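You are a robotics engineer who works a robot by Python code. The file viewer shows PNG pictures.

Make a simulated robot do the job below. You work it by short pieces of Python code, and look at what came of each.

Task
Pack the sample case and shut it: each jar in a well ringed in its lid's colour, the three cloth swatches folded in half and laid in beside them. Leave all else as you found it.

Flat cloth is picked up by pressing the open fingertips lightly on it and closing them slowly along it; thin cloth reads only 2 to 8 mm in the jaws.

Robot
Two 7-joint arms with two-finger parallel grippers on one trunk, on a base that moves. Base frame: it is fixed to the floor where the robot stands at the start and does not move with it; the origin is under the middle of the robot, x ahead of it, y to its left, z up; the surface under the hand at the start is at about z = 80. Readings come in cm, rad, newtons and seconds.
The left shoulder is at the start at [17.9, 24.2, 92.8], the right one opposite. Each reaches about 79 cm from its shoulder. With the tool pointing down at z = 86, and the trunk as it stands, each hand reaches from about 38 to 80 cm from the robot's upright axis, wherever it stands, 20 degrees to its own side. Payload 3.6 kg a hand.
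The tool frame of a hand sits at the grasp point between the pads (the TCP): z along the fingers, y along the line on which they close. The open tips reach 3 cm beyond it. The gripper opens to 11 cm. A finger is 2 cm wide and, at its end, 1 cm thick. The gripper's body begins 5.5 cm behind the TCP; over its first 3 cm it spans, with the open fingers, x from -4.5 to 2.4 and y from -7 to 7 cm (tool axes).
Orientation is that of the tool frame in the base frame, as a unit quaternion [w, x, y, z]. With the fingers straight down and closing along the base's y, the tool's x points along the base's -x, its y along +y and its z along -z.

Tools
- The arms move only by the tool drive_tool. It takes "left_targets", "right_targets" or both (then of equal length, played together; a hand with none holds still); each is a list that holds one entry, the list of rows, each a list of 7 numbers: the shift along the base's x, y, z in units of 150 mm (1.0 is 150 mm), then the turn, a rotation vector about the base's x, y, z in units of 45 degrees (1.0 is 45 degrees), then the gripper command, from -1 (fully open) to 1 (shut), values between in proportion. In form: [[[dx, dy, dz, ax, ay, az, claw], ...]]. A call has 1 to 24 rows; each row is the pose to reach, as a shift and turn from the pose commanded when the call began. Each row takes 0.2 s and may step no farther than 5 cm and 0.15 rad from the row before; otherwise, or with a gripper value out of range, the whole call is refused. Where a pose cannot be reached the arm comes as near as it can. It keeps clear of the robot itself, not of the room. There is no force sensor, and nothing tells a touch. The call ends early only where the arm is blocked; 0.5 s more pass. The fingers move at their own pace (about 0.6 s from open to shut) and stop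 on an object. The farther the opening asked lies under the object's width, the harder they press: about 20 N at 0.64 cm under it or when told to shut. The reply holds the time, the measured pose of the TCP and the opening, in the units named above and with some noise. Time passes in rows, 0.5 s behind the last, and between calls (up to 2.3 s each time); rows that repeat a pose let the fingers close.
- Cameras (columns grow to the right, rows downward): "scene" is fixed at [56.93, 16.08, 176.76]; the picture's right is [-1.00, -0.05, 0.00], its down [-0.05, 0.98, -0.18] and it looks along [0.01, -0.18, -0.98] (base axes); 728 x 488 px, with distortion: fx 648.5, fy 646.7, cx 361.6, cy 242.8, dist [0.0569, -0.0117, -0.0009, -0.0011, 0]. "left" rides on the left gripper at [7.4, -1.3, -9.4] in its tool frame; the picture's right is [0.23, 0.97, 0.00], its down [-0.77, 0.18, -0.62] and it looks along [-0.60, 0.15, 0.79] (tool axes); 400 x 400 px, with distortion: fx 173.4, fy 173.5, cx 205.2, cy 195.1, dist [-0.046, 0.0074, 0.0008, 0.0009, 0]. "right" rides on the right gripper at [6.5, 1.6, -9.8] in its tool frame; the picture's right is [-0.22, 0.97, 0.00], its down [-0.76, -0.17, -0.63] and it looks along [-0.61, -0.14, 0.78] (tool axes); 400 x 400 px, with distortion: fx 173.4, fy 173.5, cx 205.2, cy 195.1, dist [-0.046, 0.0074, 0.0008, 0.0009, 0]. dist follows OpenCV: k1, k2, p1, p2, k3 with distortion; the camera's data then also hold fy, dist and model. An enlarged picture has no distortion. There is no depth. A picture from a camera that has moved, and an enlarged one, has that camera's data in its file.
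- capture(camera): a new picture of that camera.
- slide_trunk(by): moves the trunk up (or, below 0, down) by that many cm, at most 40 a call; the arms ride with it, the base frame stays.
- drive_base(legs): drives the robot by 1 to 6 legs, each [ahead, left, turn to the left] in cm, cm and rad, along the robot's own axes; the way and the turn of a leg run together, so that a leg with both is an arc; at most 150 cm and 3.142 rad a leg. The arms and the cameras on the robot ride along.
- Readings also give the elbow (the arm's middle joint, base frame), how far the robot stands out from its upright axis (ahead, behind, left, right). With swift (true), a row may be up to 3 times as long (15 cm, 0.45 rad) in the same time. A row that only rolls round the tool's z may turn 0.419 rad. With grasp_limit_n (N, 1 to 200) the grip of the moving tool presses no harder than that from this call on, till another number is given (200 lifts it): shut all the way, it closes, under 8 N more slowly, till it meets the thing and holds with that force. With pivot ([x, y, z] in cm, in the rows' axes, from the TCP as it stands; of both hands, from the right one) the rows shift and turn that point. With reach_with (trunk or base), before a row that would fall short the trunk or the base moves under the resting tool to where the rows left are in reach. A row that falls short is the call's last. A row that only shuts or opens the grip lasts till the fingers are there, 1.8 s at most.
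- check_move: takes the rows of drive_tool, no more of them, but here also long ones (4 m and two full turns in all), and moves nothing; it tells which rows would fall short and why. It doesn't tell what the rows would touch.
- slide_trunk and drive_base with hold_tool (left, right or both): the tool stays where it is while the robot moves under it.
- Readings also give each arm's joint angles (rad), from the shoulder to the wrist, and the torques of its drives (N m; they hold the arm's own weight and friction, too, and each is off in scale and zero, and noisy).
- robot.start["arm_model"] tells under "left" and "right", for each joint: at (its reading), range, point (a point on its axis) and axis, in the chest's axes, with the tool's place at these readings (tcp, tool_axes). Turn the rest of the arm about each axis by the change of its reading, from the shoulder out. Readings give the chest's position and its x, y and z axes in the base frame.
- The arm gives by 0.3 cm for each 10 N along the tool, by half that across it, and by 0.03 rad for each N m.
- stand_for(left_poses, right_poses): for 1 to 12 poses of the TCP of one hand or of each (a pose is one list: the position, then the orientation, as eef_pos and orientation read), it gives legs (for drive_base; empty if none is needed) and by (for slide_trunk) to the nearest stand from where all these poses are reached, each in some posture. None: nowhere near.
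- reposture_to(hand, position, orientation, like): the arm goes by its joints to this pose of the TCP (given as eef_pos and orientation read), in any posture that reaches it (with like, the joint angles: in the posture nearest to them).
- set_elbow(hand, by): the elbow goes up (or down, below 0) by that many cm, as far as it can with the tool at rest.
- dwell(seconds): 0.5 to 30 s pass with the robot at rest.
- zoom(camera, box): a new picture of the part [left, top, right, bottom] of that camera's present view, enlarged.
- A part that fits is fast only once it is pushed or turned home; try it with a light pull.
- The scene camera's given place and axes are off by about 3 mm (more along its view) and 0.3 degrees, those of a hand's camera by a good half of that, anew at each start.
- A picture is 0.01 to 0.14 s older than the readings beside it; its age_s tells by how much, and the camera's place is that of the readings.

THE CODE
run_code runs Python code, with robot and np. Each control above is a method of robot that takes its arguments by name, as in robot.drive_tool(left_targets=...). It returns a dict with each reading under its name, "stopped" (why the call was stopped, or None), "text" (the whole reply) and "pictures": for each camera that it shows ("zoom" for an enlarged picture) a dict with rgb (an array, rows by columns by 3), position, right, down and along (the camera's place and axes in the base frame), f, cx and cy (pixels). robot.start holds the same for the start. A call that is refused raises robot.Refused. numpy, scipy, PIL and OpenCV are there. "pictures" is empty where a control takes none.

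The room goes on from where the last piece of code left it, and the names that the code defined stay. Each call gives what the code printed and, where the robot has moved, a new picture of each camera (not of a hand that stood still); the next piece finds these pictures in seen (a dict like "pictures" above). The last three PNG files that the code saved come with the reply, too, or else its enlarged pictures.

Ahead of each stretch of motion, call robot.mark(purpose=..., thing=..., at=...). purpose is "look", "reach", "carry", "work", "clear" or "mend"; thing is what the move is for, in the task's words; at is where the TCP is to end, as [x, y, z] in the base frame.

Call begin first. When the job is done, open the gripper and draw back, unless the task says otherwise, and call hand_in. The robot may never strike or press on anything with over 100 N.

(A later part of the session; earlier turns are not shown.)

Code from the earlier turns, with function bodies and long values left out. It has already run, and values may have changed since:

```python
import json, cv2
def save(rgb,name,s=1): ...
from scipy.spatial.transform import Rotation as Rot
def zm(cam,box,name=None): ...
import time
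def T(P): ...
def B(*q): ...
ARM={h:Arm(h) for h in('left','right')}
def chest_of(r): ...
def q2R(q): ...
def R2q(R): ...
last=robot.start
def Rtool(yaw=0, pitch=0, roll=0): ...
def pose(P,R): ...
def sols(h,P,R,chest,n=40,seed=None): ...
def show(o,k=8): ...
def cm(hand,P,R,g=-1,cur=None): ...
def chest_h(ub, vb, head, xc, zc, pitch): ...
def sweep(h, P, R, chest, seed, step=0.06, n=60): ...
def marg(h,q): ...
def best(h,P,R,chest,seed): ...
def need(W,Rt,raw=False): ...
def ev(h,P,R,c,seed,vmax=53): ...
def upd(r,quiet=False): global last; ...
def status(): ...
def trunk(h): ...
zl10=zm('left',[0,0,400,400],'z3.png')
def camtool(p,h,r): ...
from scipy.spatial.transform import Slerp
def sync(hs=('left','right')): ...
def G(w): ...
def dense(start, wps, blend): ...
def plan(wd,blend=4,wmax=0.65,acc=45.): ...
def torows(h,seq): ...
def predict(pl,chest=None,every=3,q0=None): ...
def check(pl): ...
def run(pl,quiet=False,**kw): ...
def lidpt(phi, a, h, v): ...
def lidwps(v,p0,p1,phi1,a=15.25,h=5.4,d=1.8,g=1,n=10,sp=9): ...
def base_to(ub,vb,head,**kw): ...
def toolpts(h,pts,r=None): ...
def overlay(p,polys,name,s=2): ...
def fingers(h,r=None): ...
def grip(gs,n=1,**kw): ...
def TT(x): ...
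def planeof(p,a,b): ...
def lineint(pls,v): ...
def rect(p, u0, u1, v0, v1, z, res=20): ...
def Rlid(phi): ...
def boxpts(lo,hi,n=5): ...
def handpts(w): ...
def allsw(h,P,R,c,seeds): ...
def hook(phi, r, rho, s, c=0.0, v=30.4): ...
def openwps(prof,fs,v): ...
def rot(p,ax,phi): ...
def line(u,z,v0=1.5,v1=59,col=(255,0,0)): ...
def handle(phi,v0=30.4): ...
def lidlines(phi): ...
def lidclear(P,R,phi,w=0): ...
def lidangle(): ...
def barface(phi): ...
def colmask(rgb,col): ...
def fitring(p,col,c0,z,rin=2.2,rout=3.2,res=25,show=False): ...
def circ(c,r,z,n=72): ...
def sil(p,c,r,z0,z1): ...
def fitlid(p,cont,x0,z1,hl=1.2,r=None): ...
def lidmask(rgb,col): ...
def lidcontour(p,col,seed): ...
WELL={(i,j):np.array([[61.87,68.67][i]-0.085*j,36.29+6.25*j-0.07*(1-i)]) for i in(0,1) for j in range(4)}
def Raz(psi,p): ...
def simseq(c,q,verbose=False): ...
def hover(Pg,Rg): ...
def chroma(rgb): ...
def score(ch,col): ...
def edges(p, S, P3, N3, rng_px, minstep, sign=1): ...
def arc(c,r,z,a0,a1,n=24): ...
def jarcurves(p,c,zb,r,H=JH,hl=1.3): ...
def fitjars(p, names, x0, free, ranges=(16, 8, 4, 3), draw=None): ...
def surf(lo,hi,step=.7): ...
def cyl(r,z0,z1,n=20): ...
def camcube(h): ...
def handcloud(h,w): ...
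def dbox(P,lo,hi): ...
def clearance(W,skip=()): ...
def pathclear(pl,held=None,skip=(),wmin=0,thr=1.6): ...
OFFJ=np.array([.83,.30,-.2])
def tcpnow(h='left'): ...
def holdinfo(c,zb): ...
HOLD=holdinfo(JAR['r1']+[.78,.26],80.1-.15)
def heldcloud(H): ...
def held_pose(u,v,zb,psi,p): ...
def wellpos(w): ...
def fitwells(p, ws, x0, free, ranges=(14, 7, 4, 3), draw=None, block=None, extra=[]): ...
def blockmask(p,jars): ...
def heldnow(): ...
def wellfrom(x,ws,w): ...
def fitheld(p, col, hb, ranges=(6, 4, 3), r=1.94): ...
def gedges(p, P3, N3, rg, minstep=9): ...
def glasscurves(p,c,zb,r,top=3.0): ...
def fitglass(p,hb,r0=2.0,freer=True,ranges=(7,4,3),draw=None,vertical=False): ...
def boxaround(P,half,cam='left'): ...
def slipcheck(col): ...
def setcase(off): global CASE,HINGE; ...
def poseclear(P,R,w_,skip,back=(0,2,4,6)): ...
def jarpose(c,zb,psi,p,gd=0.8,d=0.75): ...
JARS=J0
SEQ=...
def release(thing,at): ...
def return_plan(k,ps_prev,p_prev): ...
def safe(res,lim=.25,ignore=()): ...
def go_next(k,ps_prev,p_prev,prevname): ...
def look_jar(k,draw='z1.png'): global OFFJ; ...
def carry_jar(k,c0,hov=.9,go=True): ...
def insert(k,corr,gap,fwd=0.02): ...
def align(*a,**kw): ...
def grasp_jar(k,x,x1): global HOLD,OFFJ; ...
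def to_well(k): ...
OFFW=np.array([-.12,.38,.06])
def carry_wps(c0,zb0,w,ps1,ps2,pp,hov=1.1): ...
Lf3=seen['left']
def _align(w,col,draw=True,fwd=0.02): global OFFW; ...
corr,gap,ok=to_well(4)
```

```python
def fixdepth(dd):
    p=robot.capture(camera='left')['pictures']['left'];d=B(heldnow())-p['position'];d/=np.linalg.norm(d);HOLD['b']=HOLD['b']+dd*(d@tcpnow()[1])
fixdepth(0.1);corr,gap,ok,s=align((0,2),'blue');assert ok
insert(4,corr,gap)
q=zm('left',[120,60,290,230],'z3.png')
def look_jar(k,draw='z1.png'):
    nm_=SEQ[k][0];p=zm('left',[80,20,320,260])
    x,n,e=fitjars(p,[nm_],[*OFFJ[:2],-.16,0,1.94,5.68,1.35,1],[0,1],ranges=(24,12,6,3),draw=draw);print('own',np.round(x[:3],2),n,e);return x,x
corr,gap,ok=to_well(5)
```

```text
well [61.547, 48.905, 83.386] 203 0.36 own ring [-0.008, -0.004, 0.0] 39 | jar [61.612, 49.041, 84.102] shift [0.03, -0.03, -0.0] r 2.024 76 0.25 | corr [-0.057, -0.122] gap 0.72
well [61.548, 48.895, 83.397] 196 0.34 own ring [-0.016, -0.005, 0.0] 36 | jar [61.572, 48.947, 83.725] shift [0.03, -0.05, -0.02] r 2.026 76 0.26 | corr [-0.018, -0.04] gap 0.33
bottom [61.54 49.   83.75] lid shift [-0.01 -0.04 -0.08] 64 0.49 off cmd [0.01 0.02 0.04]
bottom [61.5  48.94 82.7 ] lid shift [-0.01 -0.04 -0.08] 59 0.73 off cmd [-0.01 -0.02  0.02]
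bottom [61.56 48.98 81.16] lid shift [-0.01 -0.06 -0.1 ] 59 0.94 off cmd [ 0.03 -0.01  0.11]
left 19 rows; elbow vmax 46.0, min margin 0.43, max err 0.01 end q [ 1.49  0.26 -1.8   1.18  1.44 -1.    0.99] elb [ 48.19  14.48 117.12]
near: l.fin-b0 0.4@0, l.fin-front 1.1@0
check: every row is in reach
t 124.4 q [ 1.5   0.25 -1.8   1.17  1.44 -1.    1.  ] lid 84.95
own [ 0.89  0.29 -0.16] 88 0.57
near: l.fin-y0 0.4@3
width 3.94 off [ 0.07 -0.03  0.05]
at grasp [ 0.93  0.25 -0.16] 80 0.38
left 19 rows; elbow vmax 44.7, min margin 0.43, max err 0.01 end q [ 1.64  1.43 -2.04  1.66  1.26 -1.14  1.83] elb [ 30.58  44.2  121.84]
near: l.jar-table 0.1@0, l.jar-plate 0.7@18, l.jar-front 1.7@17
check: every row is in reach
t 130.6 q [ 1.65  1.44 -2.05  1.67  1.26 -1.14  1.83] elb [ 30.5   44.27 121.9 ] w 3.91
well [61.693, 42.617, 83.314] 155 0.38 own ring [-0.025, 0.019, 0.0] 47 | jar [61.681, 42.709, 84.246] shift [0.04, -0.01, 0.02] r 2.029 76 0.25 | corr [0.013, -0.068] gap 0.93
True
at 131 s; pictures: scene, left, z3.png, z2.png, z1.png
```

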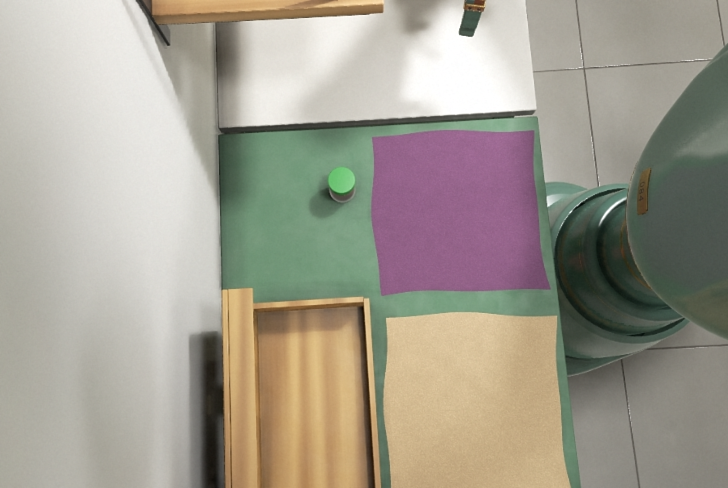

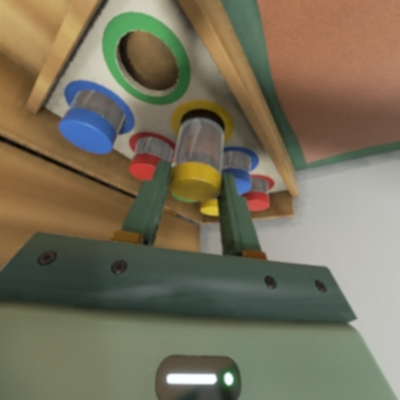

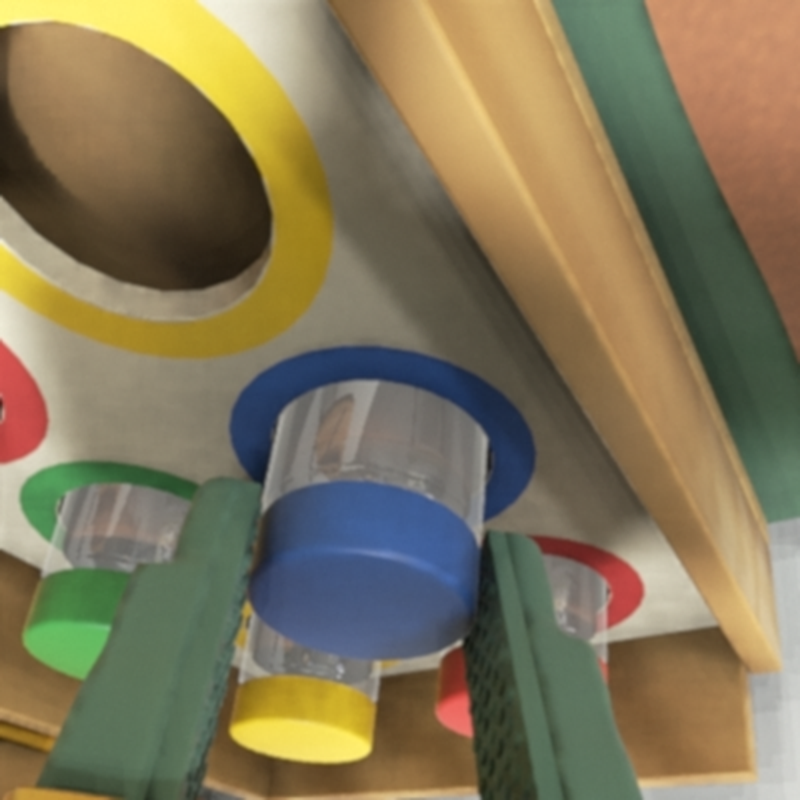

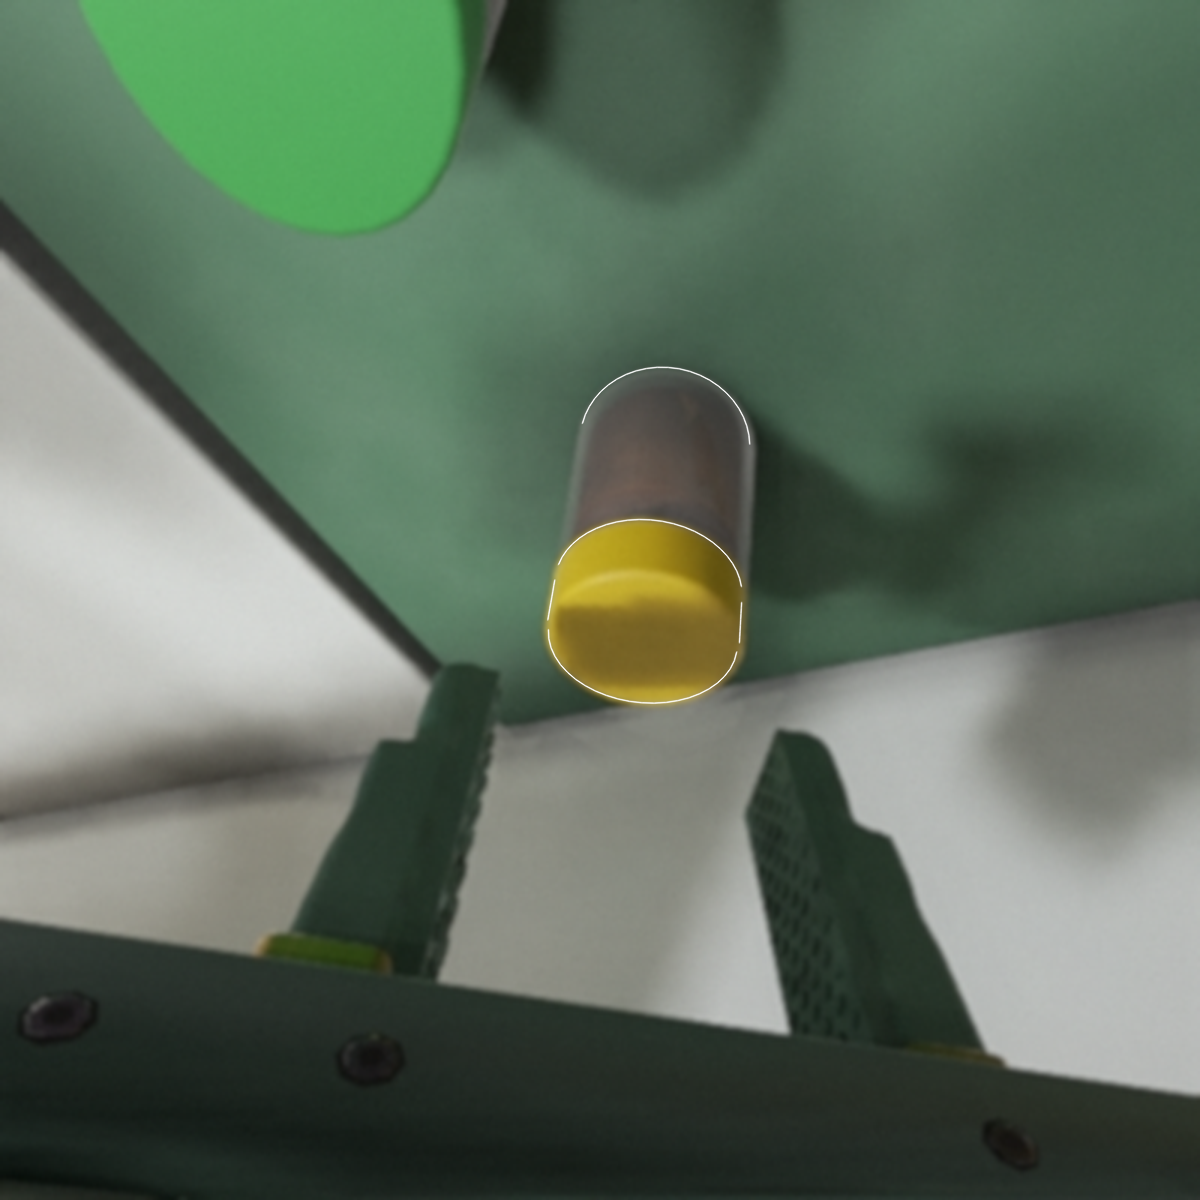

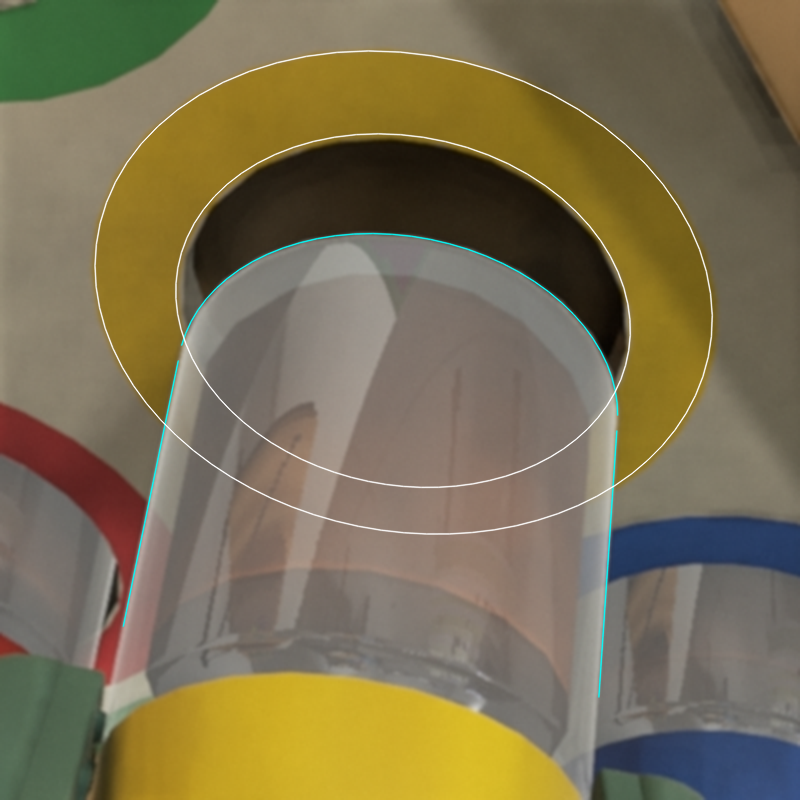

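```python
Lf1=seen['left']
insert(5,corr+np.array([-.02,-.02]),gap,fwd=0.0)
q=zm('left',[120,60,290,230],'z3.png')
OFFW[2]=-.04
corr,gap,ok=to_well(6)
```

```text
well [61.714, 42.622, 83.343] 150 0.38 own ring [-0.017, -0.001, 0.0] 33 | jar [61.635, 42.499, 83.639] shift [0.04, -0.01, 0.02] r 2.026 76 0.25 | corr [0.071, 0.122] gap 0.30
well [61.717, 42.636, 83.313] 154 0.34 own ring [-0.02, 0.005, 0.0] 41 | jar [61.695, 42.609, 83.66] shift [0.02, 0.0, 0.02] r 2.027 76 0.22 | corr [0.012, 0.03] gap 0.35
bottom [61.68 42.61 83.64] lid shift [ 0.03 -0.05 -0.04] 57 0.44 off cmd [-0.02 -0.08  0.08]
bottom [61.73 42.7  82.59] lid shift [ 0.05 -0.09 -0.07] 58 0.52 off cmd [ 0.04 -0.03  0.06]
bottom [61.67 42.73 81.  ] lid shift [ 0.07 -0.1  -0.06] 60 0.46 off cmd [-0.03 -0.02  0.11]
left 18 rows; elbow vmax 45.1, min margin 0.32, max err 0.01 end q [ 1.54  0.35 -1.89  1.63  1.24 -1.13  1.47] elb [ 48.4   17.3  118.24]
near: l.fin-y0 0.4@0, l.fin-b0 1.3@0, l.fin-front 1.3@0
check: every row is in reach
t 139.5 q [ 1.54  0.34 -1.89  1.63  1.24 -1.15  1.48] lid 84.95
own [ 0.9   0.27 -0.16] 87 0.27
near: l.fin-g0 0.4@3
width 3.91 off [ 0.02 -0.1   0.07]
at grasp [ 0.88  0.15 -0.16] 78 0.56
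left 19 rows; elbow vmax 43.1, min margin 0.38, max err 0.01 end q [ 1.67  1.33 -2.07  1.77  1.27 -1.29  2.1 ] elb [ 33.43  42.76 121.88]
near: l.jar-table 0.1@0, l.jar-plate 0.7@18, l.jar-div 1.1@17, l.jar-front 1.9@17
check: every row is in reach
t 145.7 q [ 1.67  1.33 -2.07  1.77  1.26 -1.29  2.11] elb [ 33.46  42.77 122.  ] w 3.91
well [61.895, 36.418, 83.213] 59 0.29 own ring [-0.034, -0.025, 0.0] 41 | jar [61.771, 36.327, 84.113] shift [-0.01, 0.01, 0.01] r 2.017 76 0.25 | corr [0.12, 0.094] gap 0.90
False
at 146 s; pictures: scene, left, z3.png, z2.png, z1.png
```

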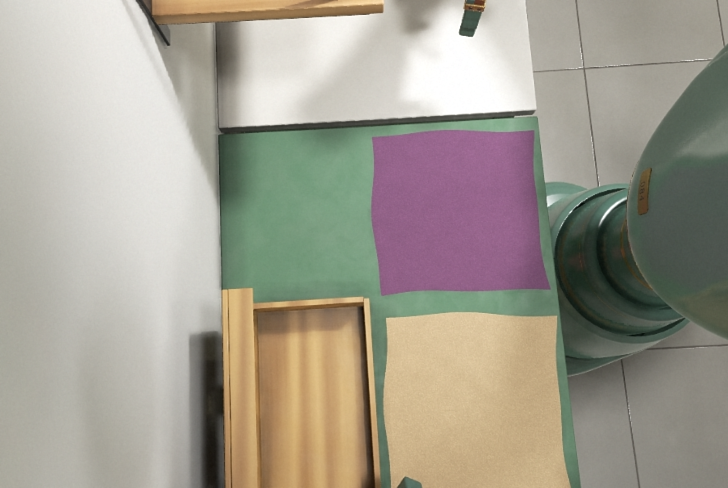

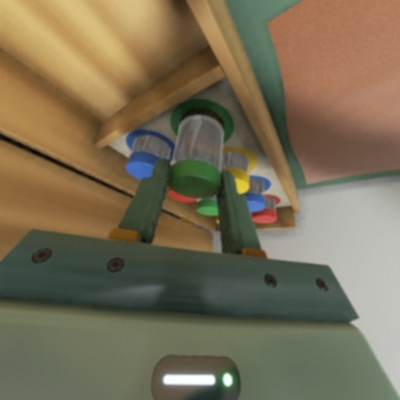

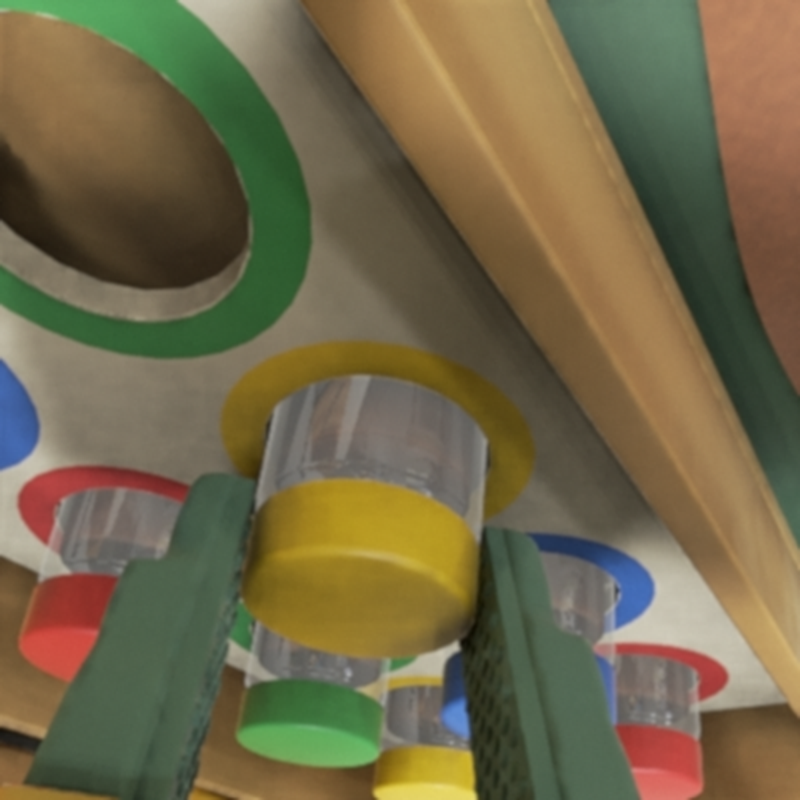

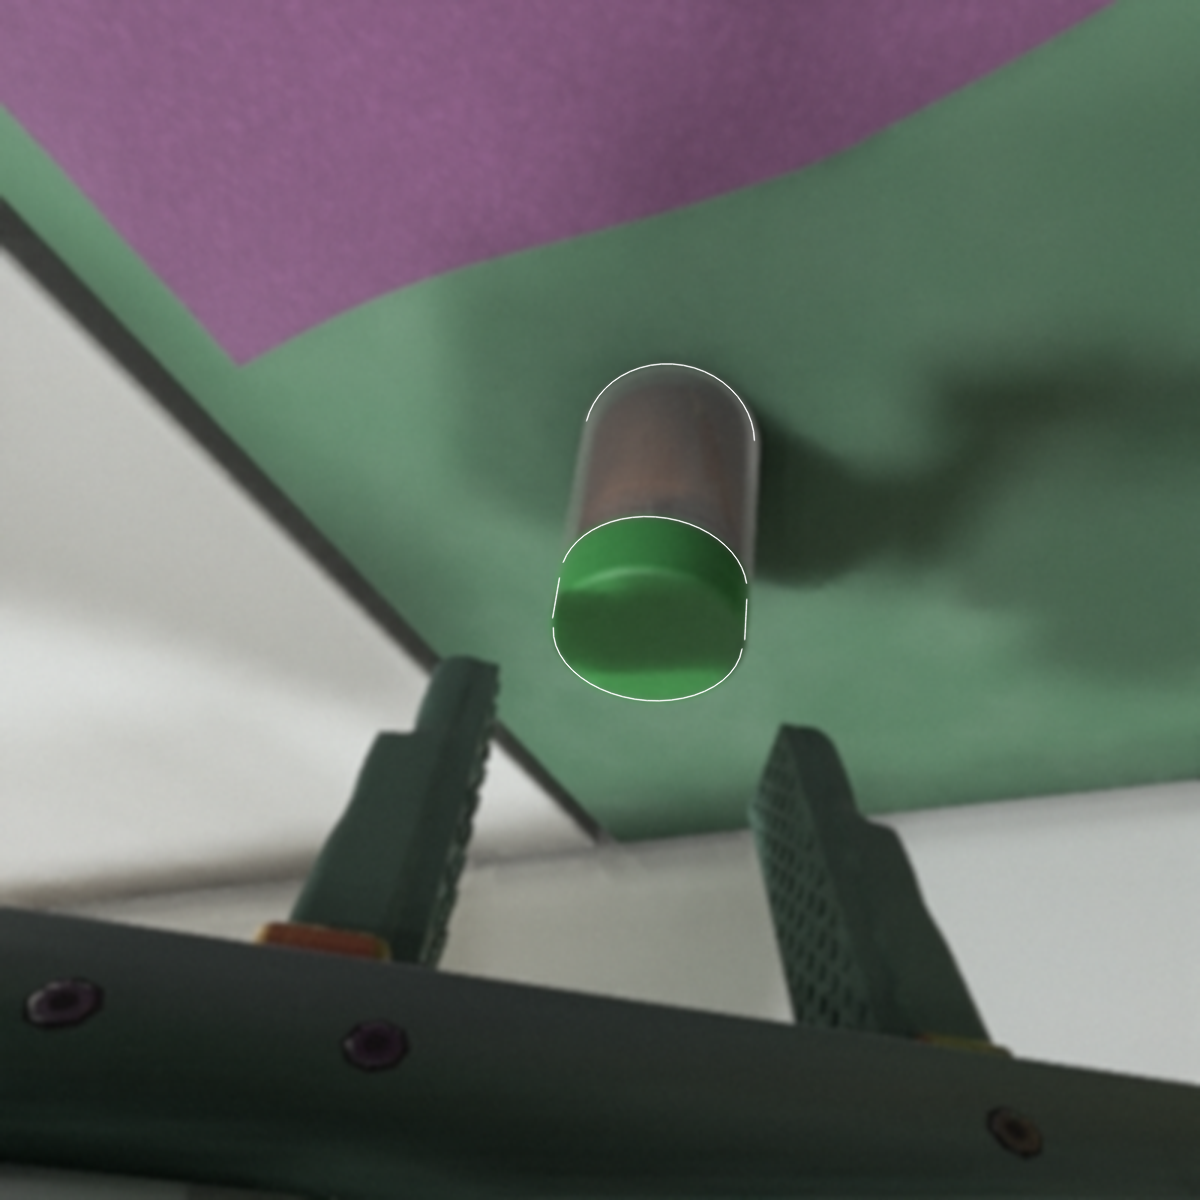

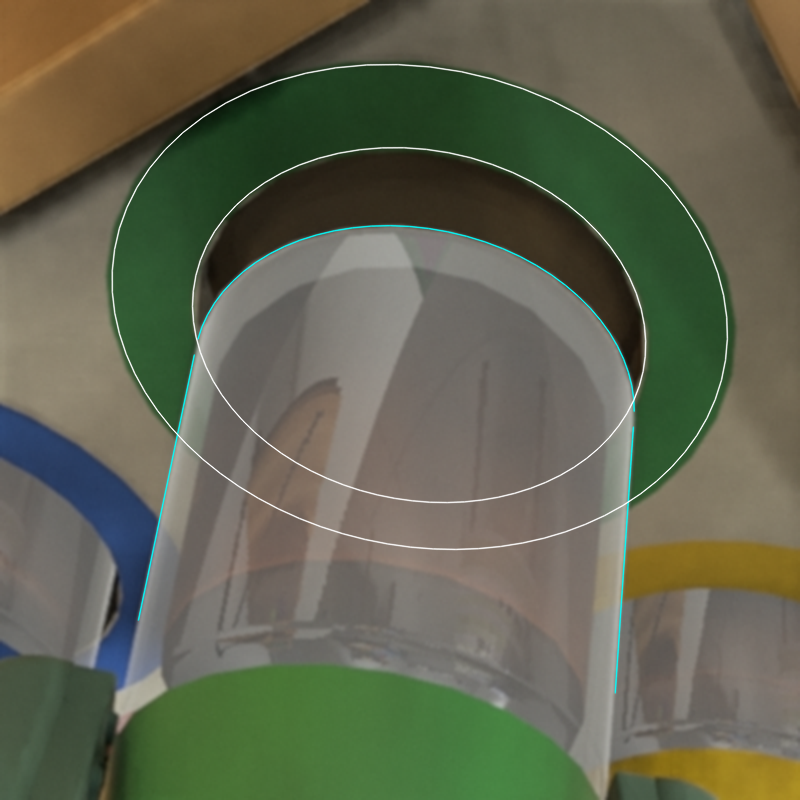

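```python
Lf0=seen['left'];zf0=zm('left',[200,0,400,200])
fixdepth(.07)
def _align(w,col,draw=True,fwd=0.02):
    global OFFW
    hb=heldnow();oth=[JARS[k] for k in JARS if JARS[k][0][1]>30]
    q=zm('left',boxaround(B(hb),40));bq=blockmask(q,[(hb[:2],hb[2])]+oth)
    x2,n2,e2=fitwells(q,[w],[*OFFW[:2],-.10,0,2.885,2.138,1],[0,1],ranges=(14,7,3),block=bq);cw=wellfrom(x2,[w],w)
    s,rr,n3,e3=fitglass(q,hb,ranges=(12,6,3));jb=hb+s
    d=T(B(jb)-q['position'])[:2];d/=np.linalg.norm(d);corr=cw[:2]+(fwd+.02)*d-jb[:2];OFFW=x2[:3].copy()
    print('well',np.round(cw,3).tolist(),n2,e2,'| jar',np.round(jb,3).tolist(),'r %.3f'%rr,n3,e3,'| corr',np.round(corr,3).tolist(),'gap %.2f'%(jb[2]-cw[2]))
    if draw: overlay(q,[(cv[0],(0,255,255)) for cv in glasscurves(q,jb[:2],jb[2],rr)]+[(circ(cw[:2],rad,cw[2]),(255,255,255)) for rad in(2.138,2.885)],'z1.png',2)
    return corr,jb[2]-cw[2],n2>25 and n3>45 and e3<.7,s
corr,gap,ok,s=align((0,0),'green');assert ok
insert(6,corr,gap)
q=zm('left',[120,60,290,230],'z3.png')
```

```text
well [61.818, 36.35, 83.3] 47 0.85 | jar [61.803, 36.367, 84.065] r 2.026 76 0.23 | corr [0.041, 0.013] gap 0.77
bottom [61.81 36.35 84.06] lid shift [-0.04  0.   -0.04] 58 0.83 off cmd [ 0.   -0.06 -0.  ]
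bottom [61.86 36.4  82.59] lid shift [ 0.02 -0.04 -0.04] 61 0.38 off cmd [ 0.03 -0.04 -0.01]
bottom [61.89 36.43 81.03] lid shift [-0.04 -0.02 -0.07] 61 0.63 off cmd [ 0.04 -0.01  0.08]
at 148 s; pictures: scene, left, z1.png, z3.png
```

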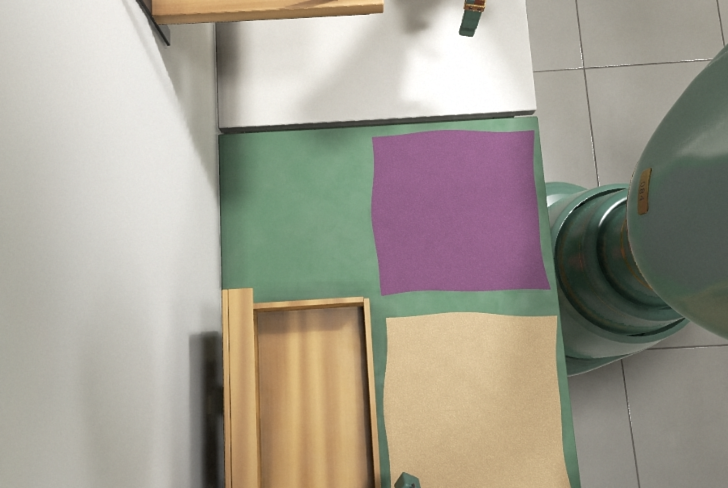

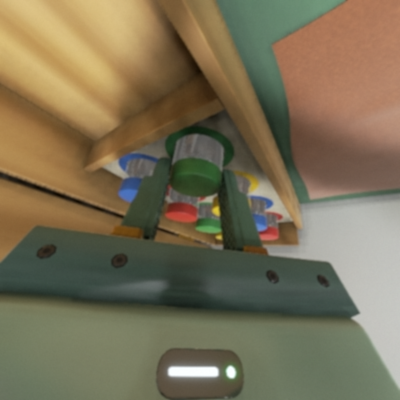

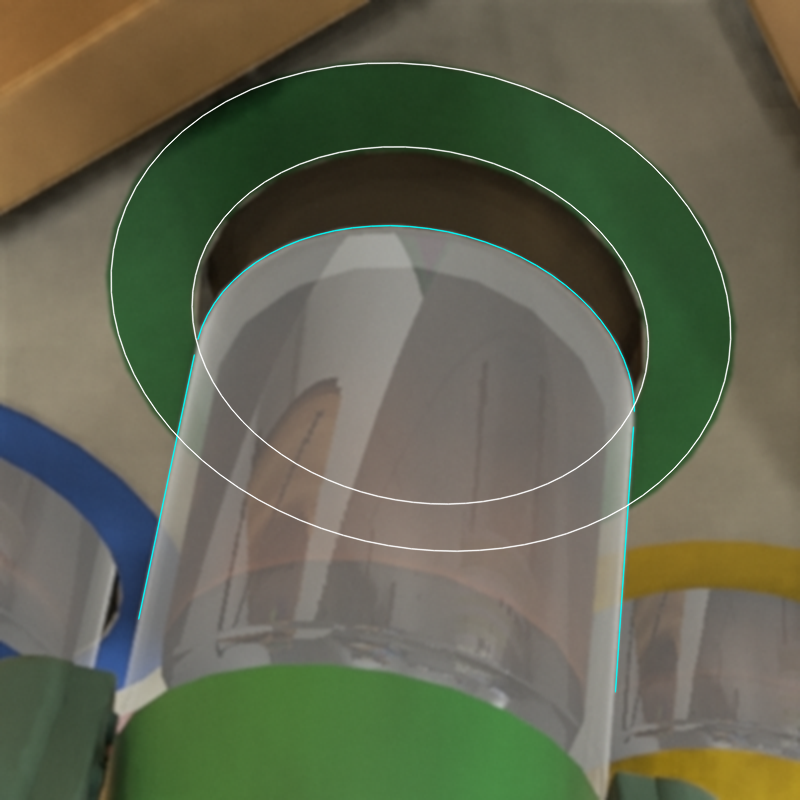

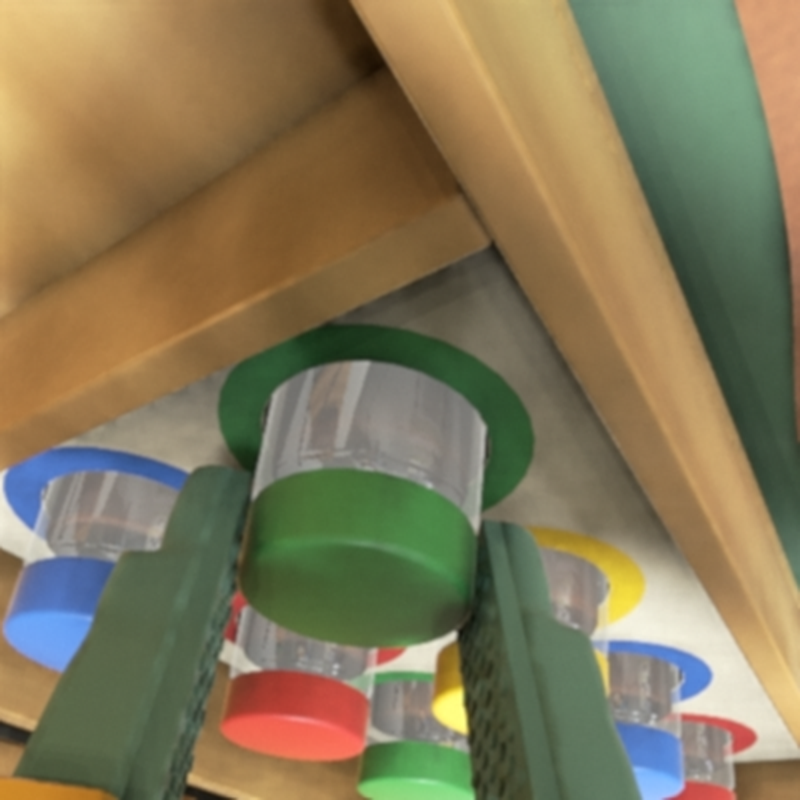

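```python
S3=seen['scene']
zsp=zm('scene',[355,115,575,305]);zst=zm('scene',[370,300,590,488])
def clothmask(rgb,kind):
    ch=chroma(rgb);R_,G_,B_=ch[...,0],ch[...,1],ch[...,2];ok=rgb.sum(2)>30
    if kind=='purple': return ok&(R_>G_+.05)&(B_>G_+.04)
    if kind=='tan': return ok&(R_>G_+.015)&(R_<G_+.1)&(G_>B_+.03)
    if kind=='red': return ok&(R_>G_+.09)&(G_>B_)
def outline(p,kind,box,z=80.25,res=10):
    im=rect(p,*box,z,res);m=cv2.morphologyEx(clothmask(im,kind).astype(np.uint8),cv2.MORPH_OPEN,np.ones((3,3)))
    c=max(cv2.findContours(m,cv2.RETR_EXTERNAL,cv2.CHAIN_APPROX_NONE)[0],key=cv2.contourArea)[:,0];return np.stack([box[1]-c[:,1]/res,box[3]-c[:,0]/res],1)
def describe(o):
    c=o.mean(0);cs={n:o[np.argmax((o-c)@d)] for n,d in dict(far_left=(1,1),far_right=(1,-1),near_left=(-1,1),near_right=(-1,-1)).items()};print('  corners',{k:np.round(v,2).tolist() for k,v in cs.items()})
    for v in np.linspace(o[:,1].min()+2,o[:,1].max()-2,7):
        s=o[abs(o[:,1]-v)<.15];print('   v %.1f: u %.2f..%.2f mid %.2f len %.2f'%(v,s[:,0].min(),s[:,0].max(),(s[:,0].min()+s[:,0].max())/2,np.ptp(s[:,0])))
    s=o[abs(o[:,0]-42)<.15];print('   u 42: v %.2f..%.2f'%(s[:,1].min(),s[:,1].max()))
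print('purple');describe(outline(zsp,'purple',(28,56.5,-27,2)))
print('tan (scene)');describe(outline(zst,'tan',(28,56.3,2,31)))
print('tan (left, start)');describe(outline(zl10,'tan',(28,56.0,2,31)))
mos=np.vstack([rect(p,27,58,0,62,80.1,12) for p in (zl10,Lf0,Lf3)]);save(mos,'z1.png',1.3)
```

```text
purple
  corners {'far_left': [54.8, 0.4], 'far_right': [54.8, -24.2], 'near_left': [29.8, 0.8], 'near_right': [29.8, -23.9]}
   v -22.7: u 29.90..54.80 mid 42.35 len 24.90
   v -19.1: u 30.40..54.80 mid 42.60 len 24.40
   v -15.5: u 30.50..55.30 mid 42.90 len 24.80
   v -11.9: u 30.40..55.60 mid 43.00 len 25.20
   v -8.4: u 30.50..55.40 mid 42.95 len 24.90
   v -4.8: u 30.60..55.00 mid 42.80 len 24.40
   v -1.2: u 30.20..54.90 mid 42.55 len 24.70
   u 42: v -24.70..0.50
tan (scene)
  corners {'far_left': [55.0, 27.7], 'far_right': [54.3, 4.0], 'near_left': [30.1, 29.0], 'near_right': [29.3, 5.0]}
   v 5.7: u 29.30..54.30 mid 41.80 len 25.00
   v 9.2: u 29.90..54.50 mid 42.20 len 24.60
   v 12.8: u 30.20..55.10 mid 42.65 len 24.90
   v 16.4: u 30.20..55.50 mid 42.85 len 25.30
   v 19.9: u 30.40..55.40 mid 42.90 len 25.00
   v 23.4: u 30.60..55.10 mid 42.85 len 24.50
   v 27.0: u 30.30..55.10 mid 42.70 len 24.80
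   u 42: v 3.80..28.40
tan (left, start)
  corners {'far_left': [54.7, 28.2], 'far_right': [54.2, 4.0], 'near_left': [30.4, 28.8], 'near_right': [29.9, 4.8]}
   v 5.5: u 29.90..54.40 mid 42.15 len 24.50
   v 9.1: u 30.50..54.60 mid 42.55 len 24.10
   v 12.6: u 30.70..55.10 mid 42.90 len 24.40
   v 16.2: u 30.70..55.60 mid 43.15 len 24.90
   v 19.8: u 30.80..55.20 mid 43.00 len 24.40
   v 23.3: u 31.00..51.50 mid 41.25 len 20.50
   v 26.9: u 30.70..54.90 mid 42.80 len 24.20
   u 42: v 3.80..28.40
at 148 s; pictures: z1.png
```

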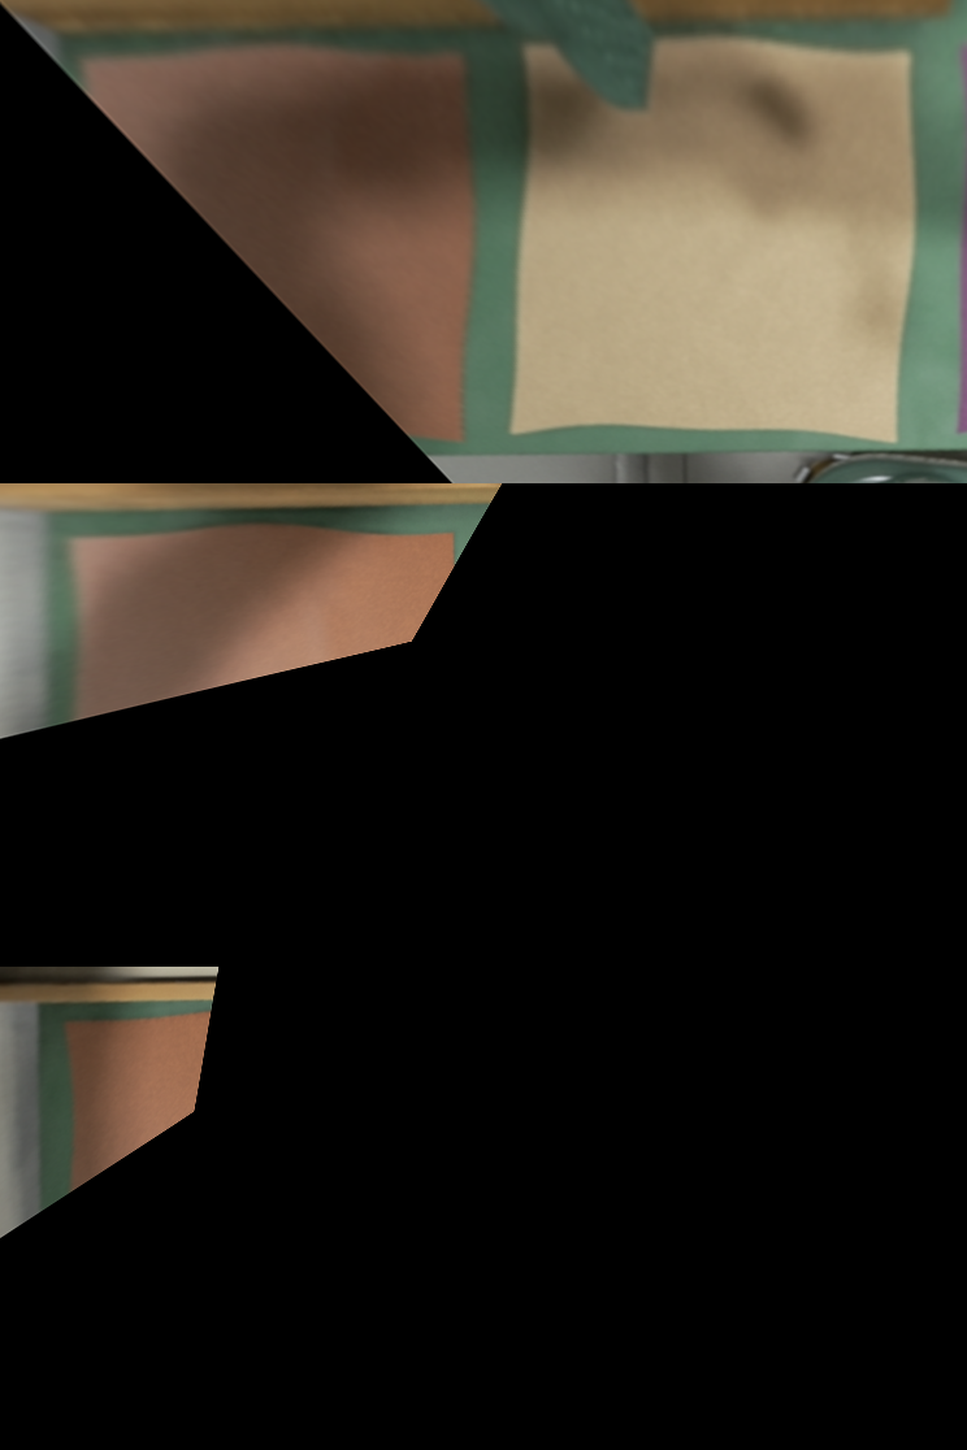

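```python
def tippose(u,v,z,yaw,pitch=0,roll=0):
    R=Rtool(yaw,pitch,roll);return B(u,v,z)-3*R[:,2],R
def simpath(h,q,poses,c,verbose=False,start=None):
    prev=start;mm=9;me=0;mx=-99;dmax=0;q6=9;wj=None
    for k,(P,R) in enumerate(poses):
        if prev is None: prev=(P,R)
        n=max(1,int(np.linalg.norm(P-prev[0])/3),int(Rot.from_matrix(R@prev[1].T).magnitude()/.12));sl=Slerp([0,1],Rot.from_matrix([prev[1],R]))
        for t in np.linspace(0,1,n+1)[1:]:
            q,e,pts=ARM[h].ik(prev[0]+(P-prev[0])*t,sl(t).as_matrix(),q,c);m=marg(h,q)
            if m<mm: mm=m;r_=ARM[h].rng;wj=(int(np.argmin(np.minimum(q-r_[:,0],r_[:,1]-q)))+1,k)
            me=max(me,e);mx=max(mx,T(pts[3])[1]);dmax=max(dmax,np.linalg.norm(pts[5]-pts[1]));q6=min(q6,abs(q[5]))
        prev=(P,R)
        if verbose: print('   ',h[0],k,q,T(pts[3]))
        if me>1: return q,f'FAIL@{k} j{wj}'
    return q,f'm {mm:.2f} j{wj} ev {mx:.0f} d {dmax:.0f} q6 {q6:.1f}'
def clothposes(vc,side,yaw,roll0=0):
    s=10.3*side
    return [tippose(42.3,vc+s,88,yaw,0,roll0),tippose(42.3,vc+s,80.2,yaw,0,roll0),tippose(43,vc+s,95,yaw,5,roll0),tippose(52,17+s,97,yaw,25),tippose(66,17+s,95.5,yaw,42),tippose(70.5,17+s,91.5,yaw,45),tippose(61.5,17+s,82.5,yaw,28),tippose(57,17+s,92,yaw,25)]
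qLn=np.array(last['left_joint angles']);qRn=np.array(last['right_joint angles'])
for h,ub,vb,hd in [(30,7,6,0),(30,6,5,10),(30,5,3,20),(20,6,5,10),(20,5,2,15),(10,4,3,10),(10,2,0,15)]:
    c=chest_h(ub,vb,hd,*trunk(h));print('stand',h,ub,vb,hd)
    def allp(side,yaw,r3): return clothposes(16.1,side,yaw)+clothposes(-12,side,yaw)+clothposes(44.5,side,yaw,r3)
    print('   L B out',simpath('left',np.array([1.4,.9,-1.8,1.9,1.5,-1.4,0.]),allp(1,-90,20),c)[1])
    print('   R A in ',simpath('right',np.array([1.5,.7,-1.7,1.8,-2.1,1.6,-1.]),allp(-1,-90,20),c)[1])
    print('   R B out',simpath('right',np.array([1.5,.7,-1.7,1.8,1.9,-1.6,0.]),allp(-1,90,20),c)[1])
```

```text
stand 30 7 6 0
   L B out m 0.19 j(4, 2) ev 61 d 48 q6 1.1
   R A in  FAIL@16 j(5, 5)
   R B out FAIL@16 j(2, 16)
stand 30 6 5 10
   L B out m 0.19 j(2, 9) ev 60 d 52 q6 1.0
   R A in  m 0.04 j(5, 4) ev -1 d 56 q6 1.1
   R B out m 0.07 j(2, 17) ev -1 d 56 q6 1.2
stand 30 5 3 20
   L B out m 0.04 j(2, 9) ev 56 d 55 q6 0.9
   R A in  FAIL@10 j(5, 5)
   R B out FAIL@10 j(4, 10)
stand 20 6 5 10
   L B out m 0.20 j(2, 9) ev 62 d 46 q6 1.3
   R A in  FAIL@8 j(4, 8)
   R B out FAIL@8 j(4, 8)
stand 20 5 2 15
   L B out m 0.19 j(2, 9) ev 59 d 47 q6 1.2
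   R A in  FAIL@8 j(4, 8)
   R B out FAIL@8 j(4, 8)
stand 10 4 3 10
   L B out m 0.17 j(4, 2) ev 60 d 44 q6 1.6
   R A in  FAIL@8 j(4, 8)
   R B out FAIL@8 j(4, 8)
stand 10 2 0 15
   L B out m 0.23 j(2, 9) ev 58 d 46 q6 1.5
   R A in  FAIL@8 j(4, 8)
   R B out FAIL@8 j(4, 8)
at 148 s; pictures: none, as the robot has not moved
```

```python
def seedfor(h,P,R,c,q3,base):
    s=[]
    for sd in base:
        s=sweep(h,P,R,c,np.array(sd),step=.1,n=50)
        if s and (s[0][0][5]<0): break
    if not s: return None
    return min(s,key=lambda x:abs(x[0][2]-q3))[0]
BS=[[1.2,.7,-1.5,1.8,1.5,-1.4,0.],[.6,.6,-.8,1.8,1.3,-2.,0.]]
def trial(hand,c,poses,q3):
    q=seedfor(hand,*poses[0],c,q3,BS)
    if q is None: return 'noseed'
    return simpath(hand,q,poses,c)[1]
t0=time.time()
for h,ub,vb,hd in [(30,7,6,0),(36,7,6,0),(30,6,3,10),(36,6,6,10),(30,4,0,20),(30,5,8,15),(36,5,10,15),(36,3,6,25)]:
    c=chest_h(ub,vb,hd,*trunk(h));print('stand',h,ub,vb,hd)
    for nm_,vc,r3 in(('tan',16.1,0),('purple',-12,0),('red',44.5,22)):
        print(f'   {nm_:7s} L',' | '.join(trial('left',c,clothposes(vc,1,-90,r3),q3) for q3 in(-.5,-1.1,-2.2)),'   R',' | '.join(trial('right',c,clothposes(vc,-1,90,r3),q3) for q3 in(-1.0,-1.7)))
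print(time.time()-t0)
```

```text
stand 30 7 6 0
   tan     L m 0.05 j(6, 1) ev 50 d 45 q6 1.5 | m 0.19 j(4, 2) ev 53 d 45 q6 1.4 | m 0.19 j(4, 2) ev 53 d 45 q6 1.0    R m 0.03 j(6, 2) ev -14 d 52 q6 1.5 | m 0.51 j(2, 5) ev -19 d 52 q6 1.4
   purple  L m 0.06 j(6, 0) ev 43 d 48 q6 1.5 | m 0.03 j(6, 2) ev 42 d 48 q6 1.5 | m 0.03 j(3, 3) ev 48 d 48 q6 0.8    R m 0.19 j(4, 3) ev -18 d 52 q6 1.5 | m 0.19 j(4, 3) ev -18 d 52 q6 1.4
   red     L m 0.23 j(4, 3) ev 61 d 45 q6 1.4 | m 0.23 j(4, 3) ev 61 d 45 q6 1.3 | m 0.23 j(4, 3) ev 61 d 45 q6 1.0    R noseed | noseed
stand 36 7 6 0
   tan     L m 0.05 j(6, 2) ev 44 d 50 q6 1.2 | m 0.36 j(4, 2) ev 52 d 50 q6 1.1 | m 0.36 j(4, 2) ev 51 d 50 q6 0.8    R m 0.08 j(6, 2) ev -14 d 56 q6 1.2 | m 0.39 j(2, 5) ev -15 d 56 q6 1.1
   purple  L m 0.03 j(2, 2) ev 39 d 53 q6 1.2 | m 0.23 j(6, 3) ev 47 d 53 q6 1.2 | m 0.09 j(3, 7) ev 48 d 53 q6 0.6    R m 0.35 j(4, 3) ev -15 d 56 q6 1.2 | m 0.35 j(4, 3) ev -15 d 56 q6 1.1
   red     L m 0.39 j(4, 3) ev 59 d 50 q6 1.2 | m 0.39 j(4, 3) ev 60 d 50 q6 1.1 | m 0.34 j(3, 1) ev 60 d 50 q6 0.9    R noseed | noseed
stand 30 6 3 10
   tan     L m 0.06 j(6, 1) ev 46 d 50 q6 1.3 | m 0.39 j(4, 2) ev 50 d 50 q6 1.2 | m 0.36 j(3, 1) ev 50 d 50 q6 0.8    R m 0.04 j(6, 3) ev -16 d 50 q6 1.6 | m 0.48 j(4, 2) ev -20 d 50 q6 1.5
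   purple  L FAIL@2 j(6, 0) | m 0.03 j(6, 3) ev 36 d 50 q6 1.3 | m 0.05 j(2, 1) ev 46 d 50 q6 0.6    R m 0.08 j(4, 3) ev -20 d 50 q6 1.6 | m 0.08 j(4, 3) ev -20 d 50 q6 1.3
   red     L m 0.41 j(6, 3) ev 54 d 50 q6 1.3 | m 0.44 j(4, 3) ev 57 d 50 q6 1.2 | m 0.35 j(3, 1) ev 58 d 50 q6 0.9    R m 0.03 j(2, 1) ev -2 d 57 q6 1.2 | m 0.04 j(2, 1) ev -2 d 57 q6 1.1
stand 36 6 6 10
   tan     L m 0.03 j(6, 2) ev 41 d 55 q6 1.0 | m 0.56 j(4, 2) ev 49 d 55 q6 1.0 | m 0.32 j(3, 1) ev 49 d 55 q6 0.6    R m 0.26 j(6, 2) ev -17 d 53 q6 1.4 | m 0.55 j(4, 2) ev -17 d 53 q6 1.2
   purple  L m 0.03 j(2, 2) ev 43 d 56 q6 1.0 | m 0.06 j(2, 1) ev 44 d 56 q6 1.0 | m 0.04 j(2, 1) ev 50 d 56 q6 0.7    R m 0.24 j(4, 3) ev -17 d 53 q6 1.3 | m 0.24 j(4, 3) ev -17 d 53 q6 1.1
   red     L m 0.47 j(6, 3) ev 52 d 55 q6 1.0 | m 0.60 j(4, 3) ev 58 d 55 q6 1.0 | m 0.37 j(3, 0) ev 58 d 55 q6 0.7    R m 0.04 j(2, 1) ev 0 d 59 q6 1.0 | FAIL@1 j(2, 1)
stand 30 4 0 20
   tan     L m 0.03 j(6, 0) ev 41 d 56 q6 1.1 | m 0.45 j(2, 5) ev 45 d 56 q6 1.0 | m 0.32 j(3, 1) ev 45 d 56 q6 0.6    R m 0.06 j(6, 3) ev -18 d 49 q6 1.7 | m 0.46 j(4, 2) ev -20 d 49 q6 1.5
   purple  L m 0.03 j(2, 0) ev 36 d 56 q6 1.1 | m 0.03 j(2, 2) ev 36 d 56 q6 1.1 | m 0.04 j(2, 1) ev 46 d 56 q6 0.6    R FAIL@2 j(4, 2) | FAIL@2 j(4, 2)
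   red     L m 0.28 j(6, 3) ev 46 d 56 q6 1.1 | m 0.50 j(2, 5) ev 52 d 56 q6 1.0 | m 0.39 j(3, 1) ev 52 d 56 q6 0.7    R m 0.06 j(2, 1) ev -1 d 58 q6 1.3 | m 0.11 j(2, 1) ev -1 d 58 q6 1.0
stand 30 5 8 15
   tan     L m 0.03 j(6, 0) ev 47 d 54 q6 1.2 | m 0.42 j(6, 2) ev 49 d 54 q6 1.2 | m 0.31 j(3, 1) ev 49 d 54 q6 0.7    R m 0.05 j(6, 3) ev -16 d 46 q6 1.7 | m 0.29 j(4, 2) ev -20 d 46 q6 1.5
   purple  L noseed | noseed | noseed    R m 0.05 j(4, 3) ev -19 d 46 q6 1.2 | m 0.05 j(4, 3) ev -20 d 46 q6 1.2
   red     L m 0.16 j(6, 2) ev 56 d 54 q6 1.2 | m 0.53 j(2, 5) ev 60 d 54 q6 1.2 | m 0.34 j(3, 1) ev 60 d 54 q6 0.8    R m 0.21 j(6, 3) ev -0 d 53 q6 1.6 | m 0.33 j(2, 1) ev -2 d 53 q6 1.1
stand 36 5 10 15
   tan     L m 0.13 j(6, 2) ev 41 d 58 q6 0.9 | m 0.35 j(2, 5) ev 47 d 58 q6 0.9 | m 0.33 j(3, 1) ev 48 d 58 q6 0.6    R m 0.40 j(6, 2) ev -17 d 50 q6 1.4 | m 0.41 j(4, 2) ev -17 d 50 q6 1.3
   purple  L noseed | noseed | noseed    R m 0.21 j(4, 3) ev -17 d 50 q6 1.2 | m 0.21 j(4, 3) ev -17 d 50 q6 1.0
   red     L m 0.30 j(6, 3) ev 50 d 58 q6 0.9 | m 0.36 j(2, 5) ev 59 d 58 q6 0.8 | m 0.37 j(3, 0) ev 60 d 58 q6 0.6    R m 0.23 j(2, 1) ev -0 d 56 q6 1.3 | m 0.30 j(2, 1) ev -0 d 56 q6 0.9
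stand 36 3 6 25
   tan     L FAIL@5 j(2, 5) | FAIL@5 j(2, 5) | FAIL@5 j(2, 5)    R m 0.40 j(4, 2) ev -18 d 50 q6 1.4 | m 0.40 j(4, 2) ev -17 d 50 q6 1.3
   purple  L noseed | noseed | noseed    R m 0.15 j(4, 3) ev -18 d 50 q6 1.0 | m 0.15 j(4, 3) ev -18 d 50 q6 0.9
   red     L FAIL@5 j(2, 5) | FAIL@5 j(2, 5) | FAIL@5 j(2, 5)    R m 0.31 j(2, 1) ev -1 d 56 q6 1.2 | m 0.37 j(2, 1) ev 0 d 56 q6 0.9
6.266705751419067
at 148 s; pictures: none, as the robot has not moved
```

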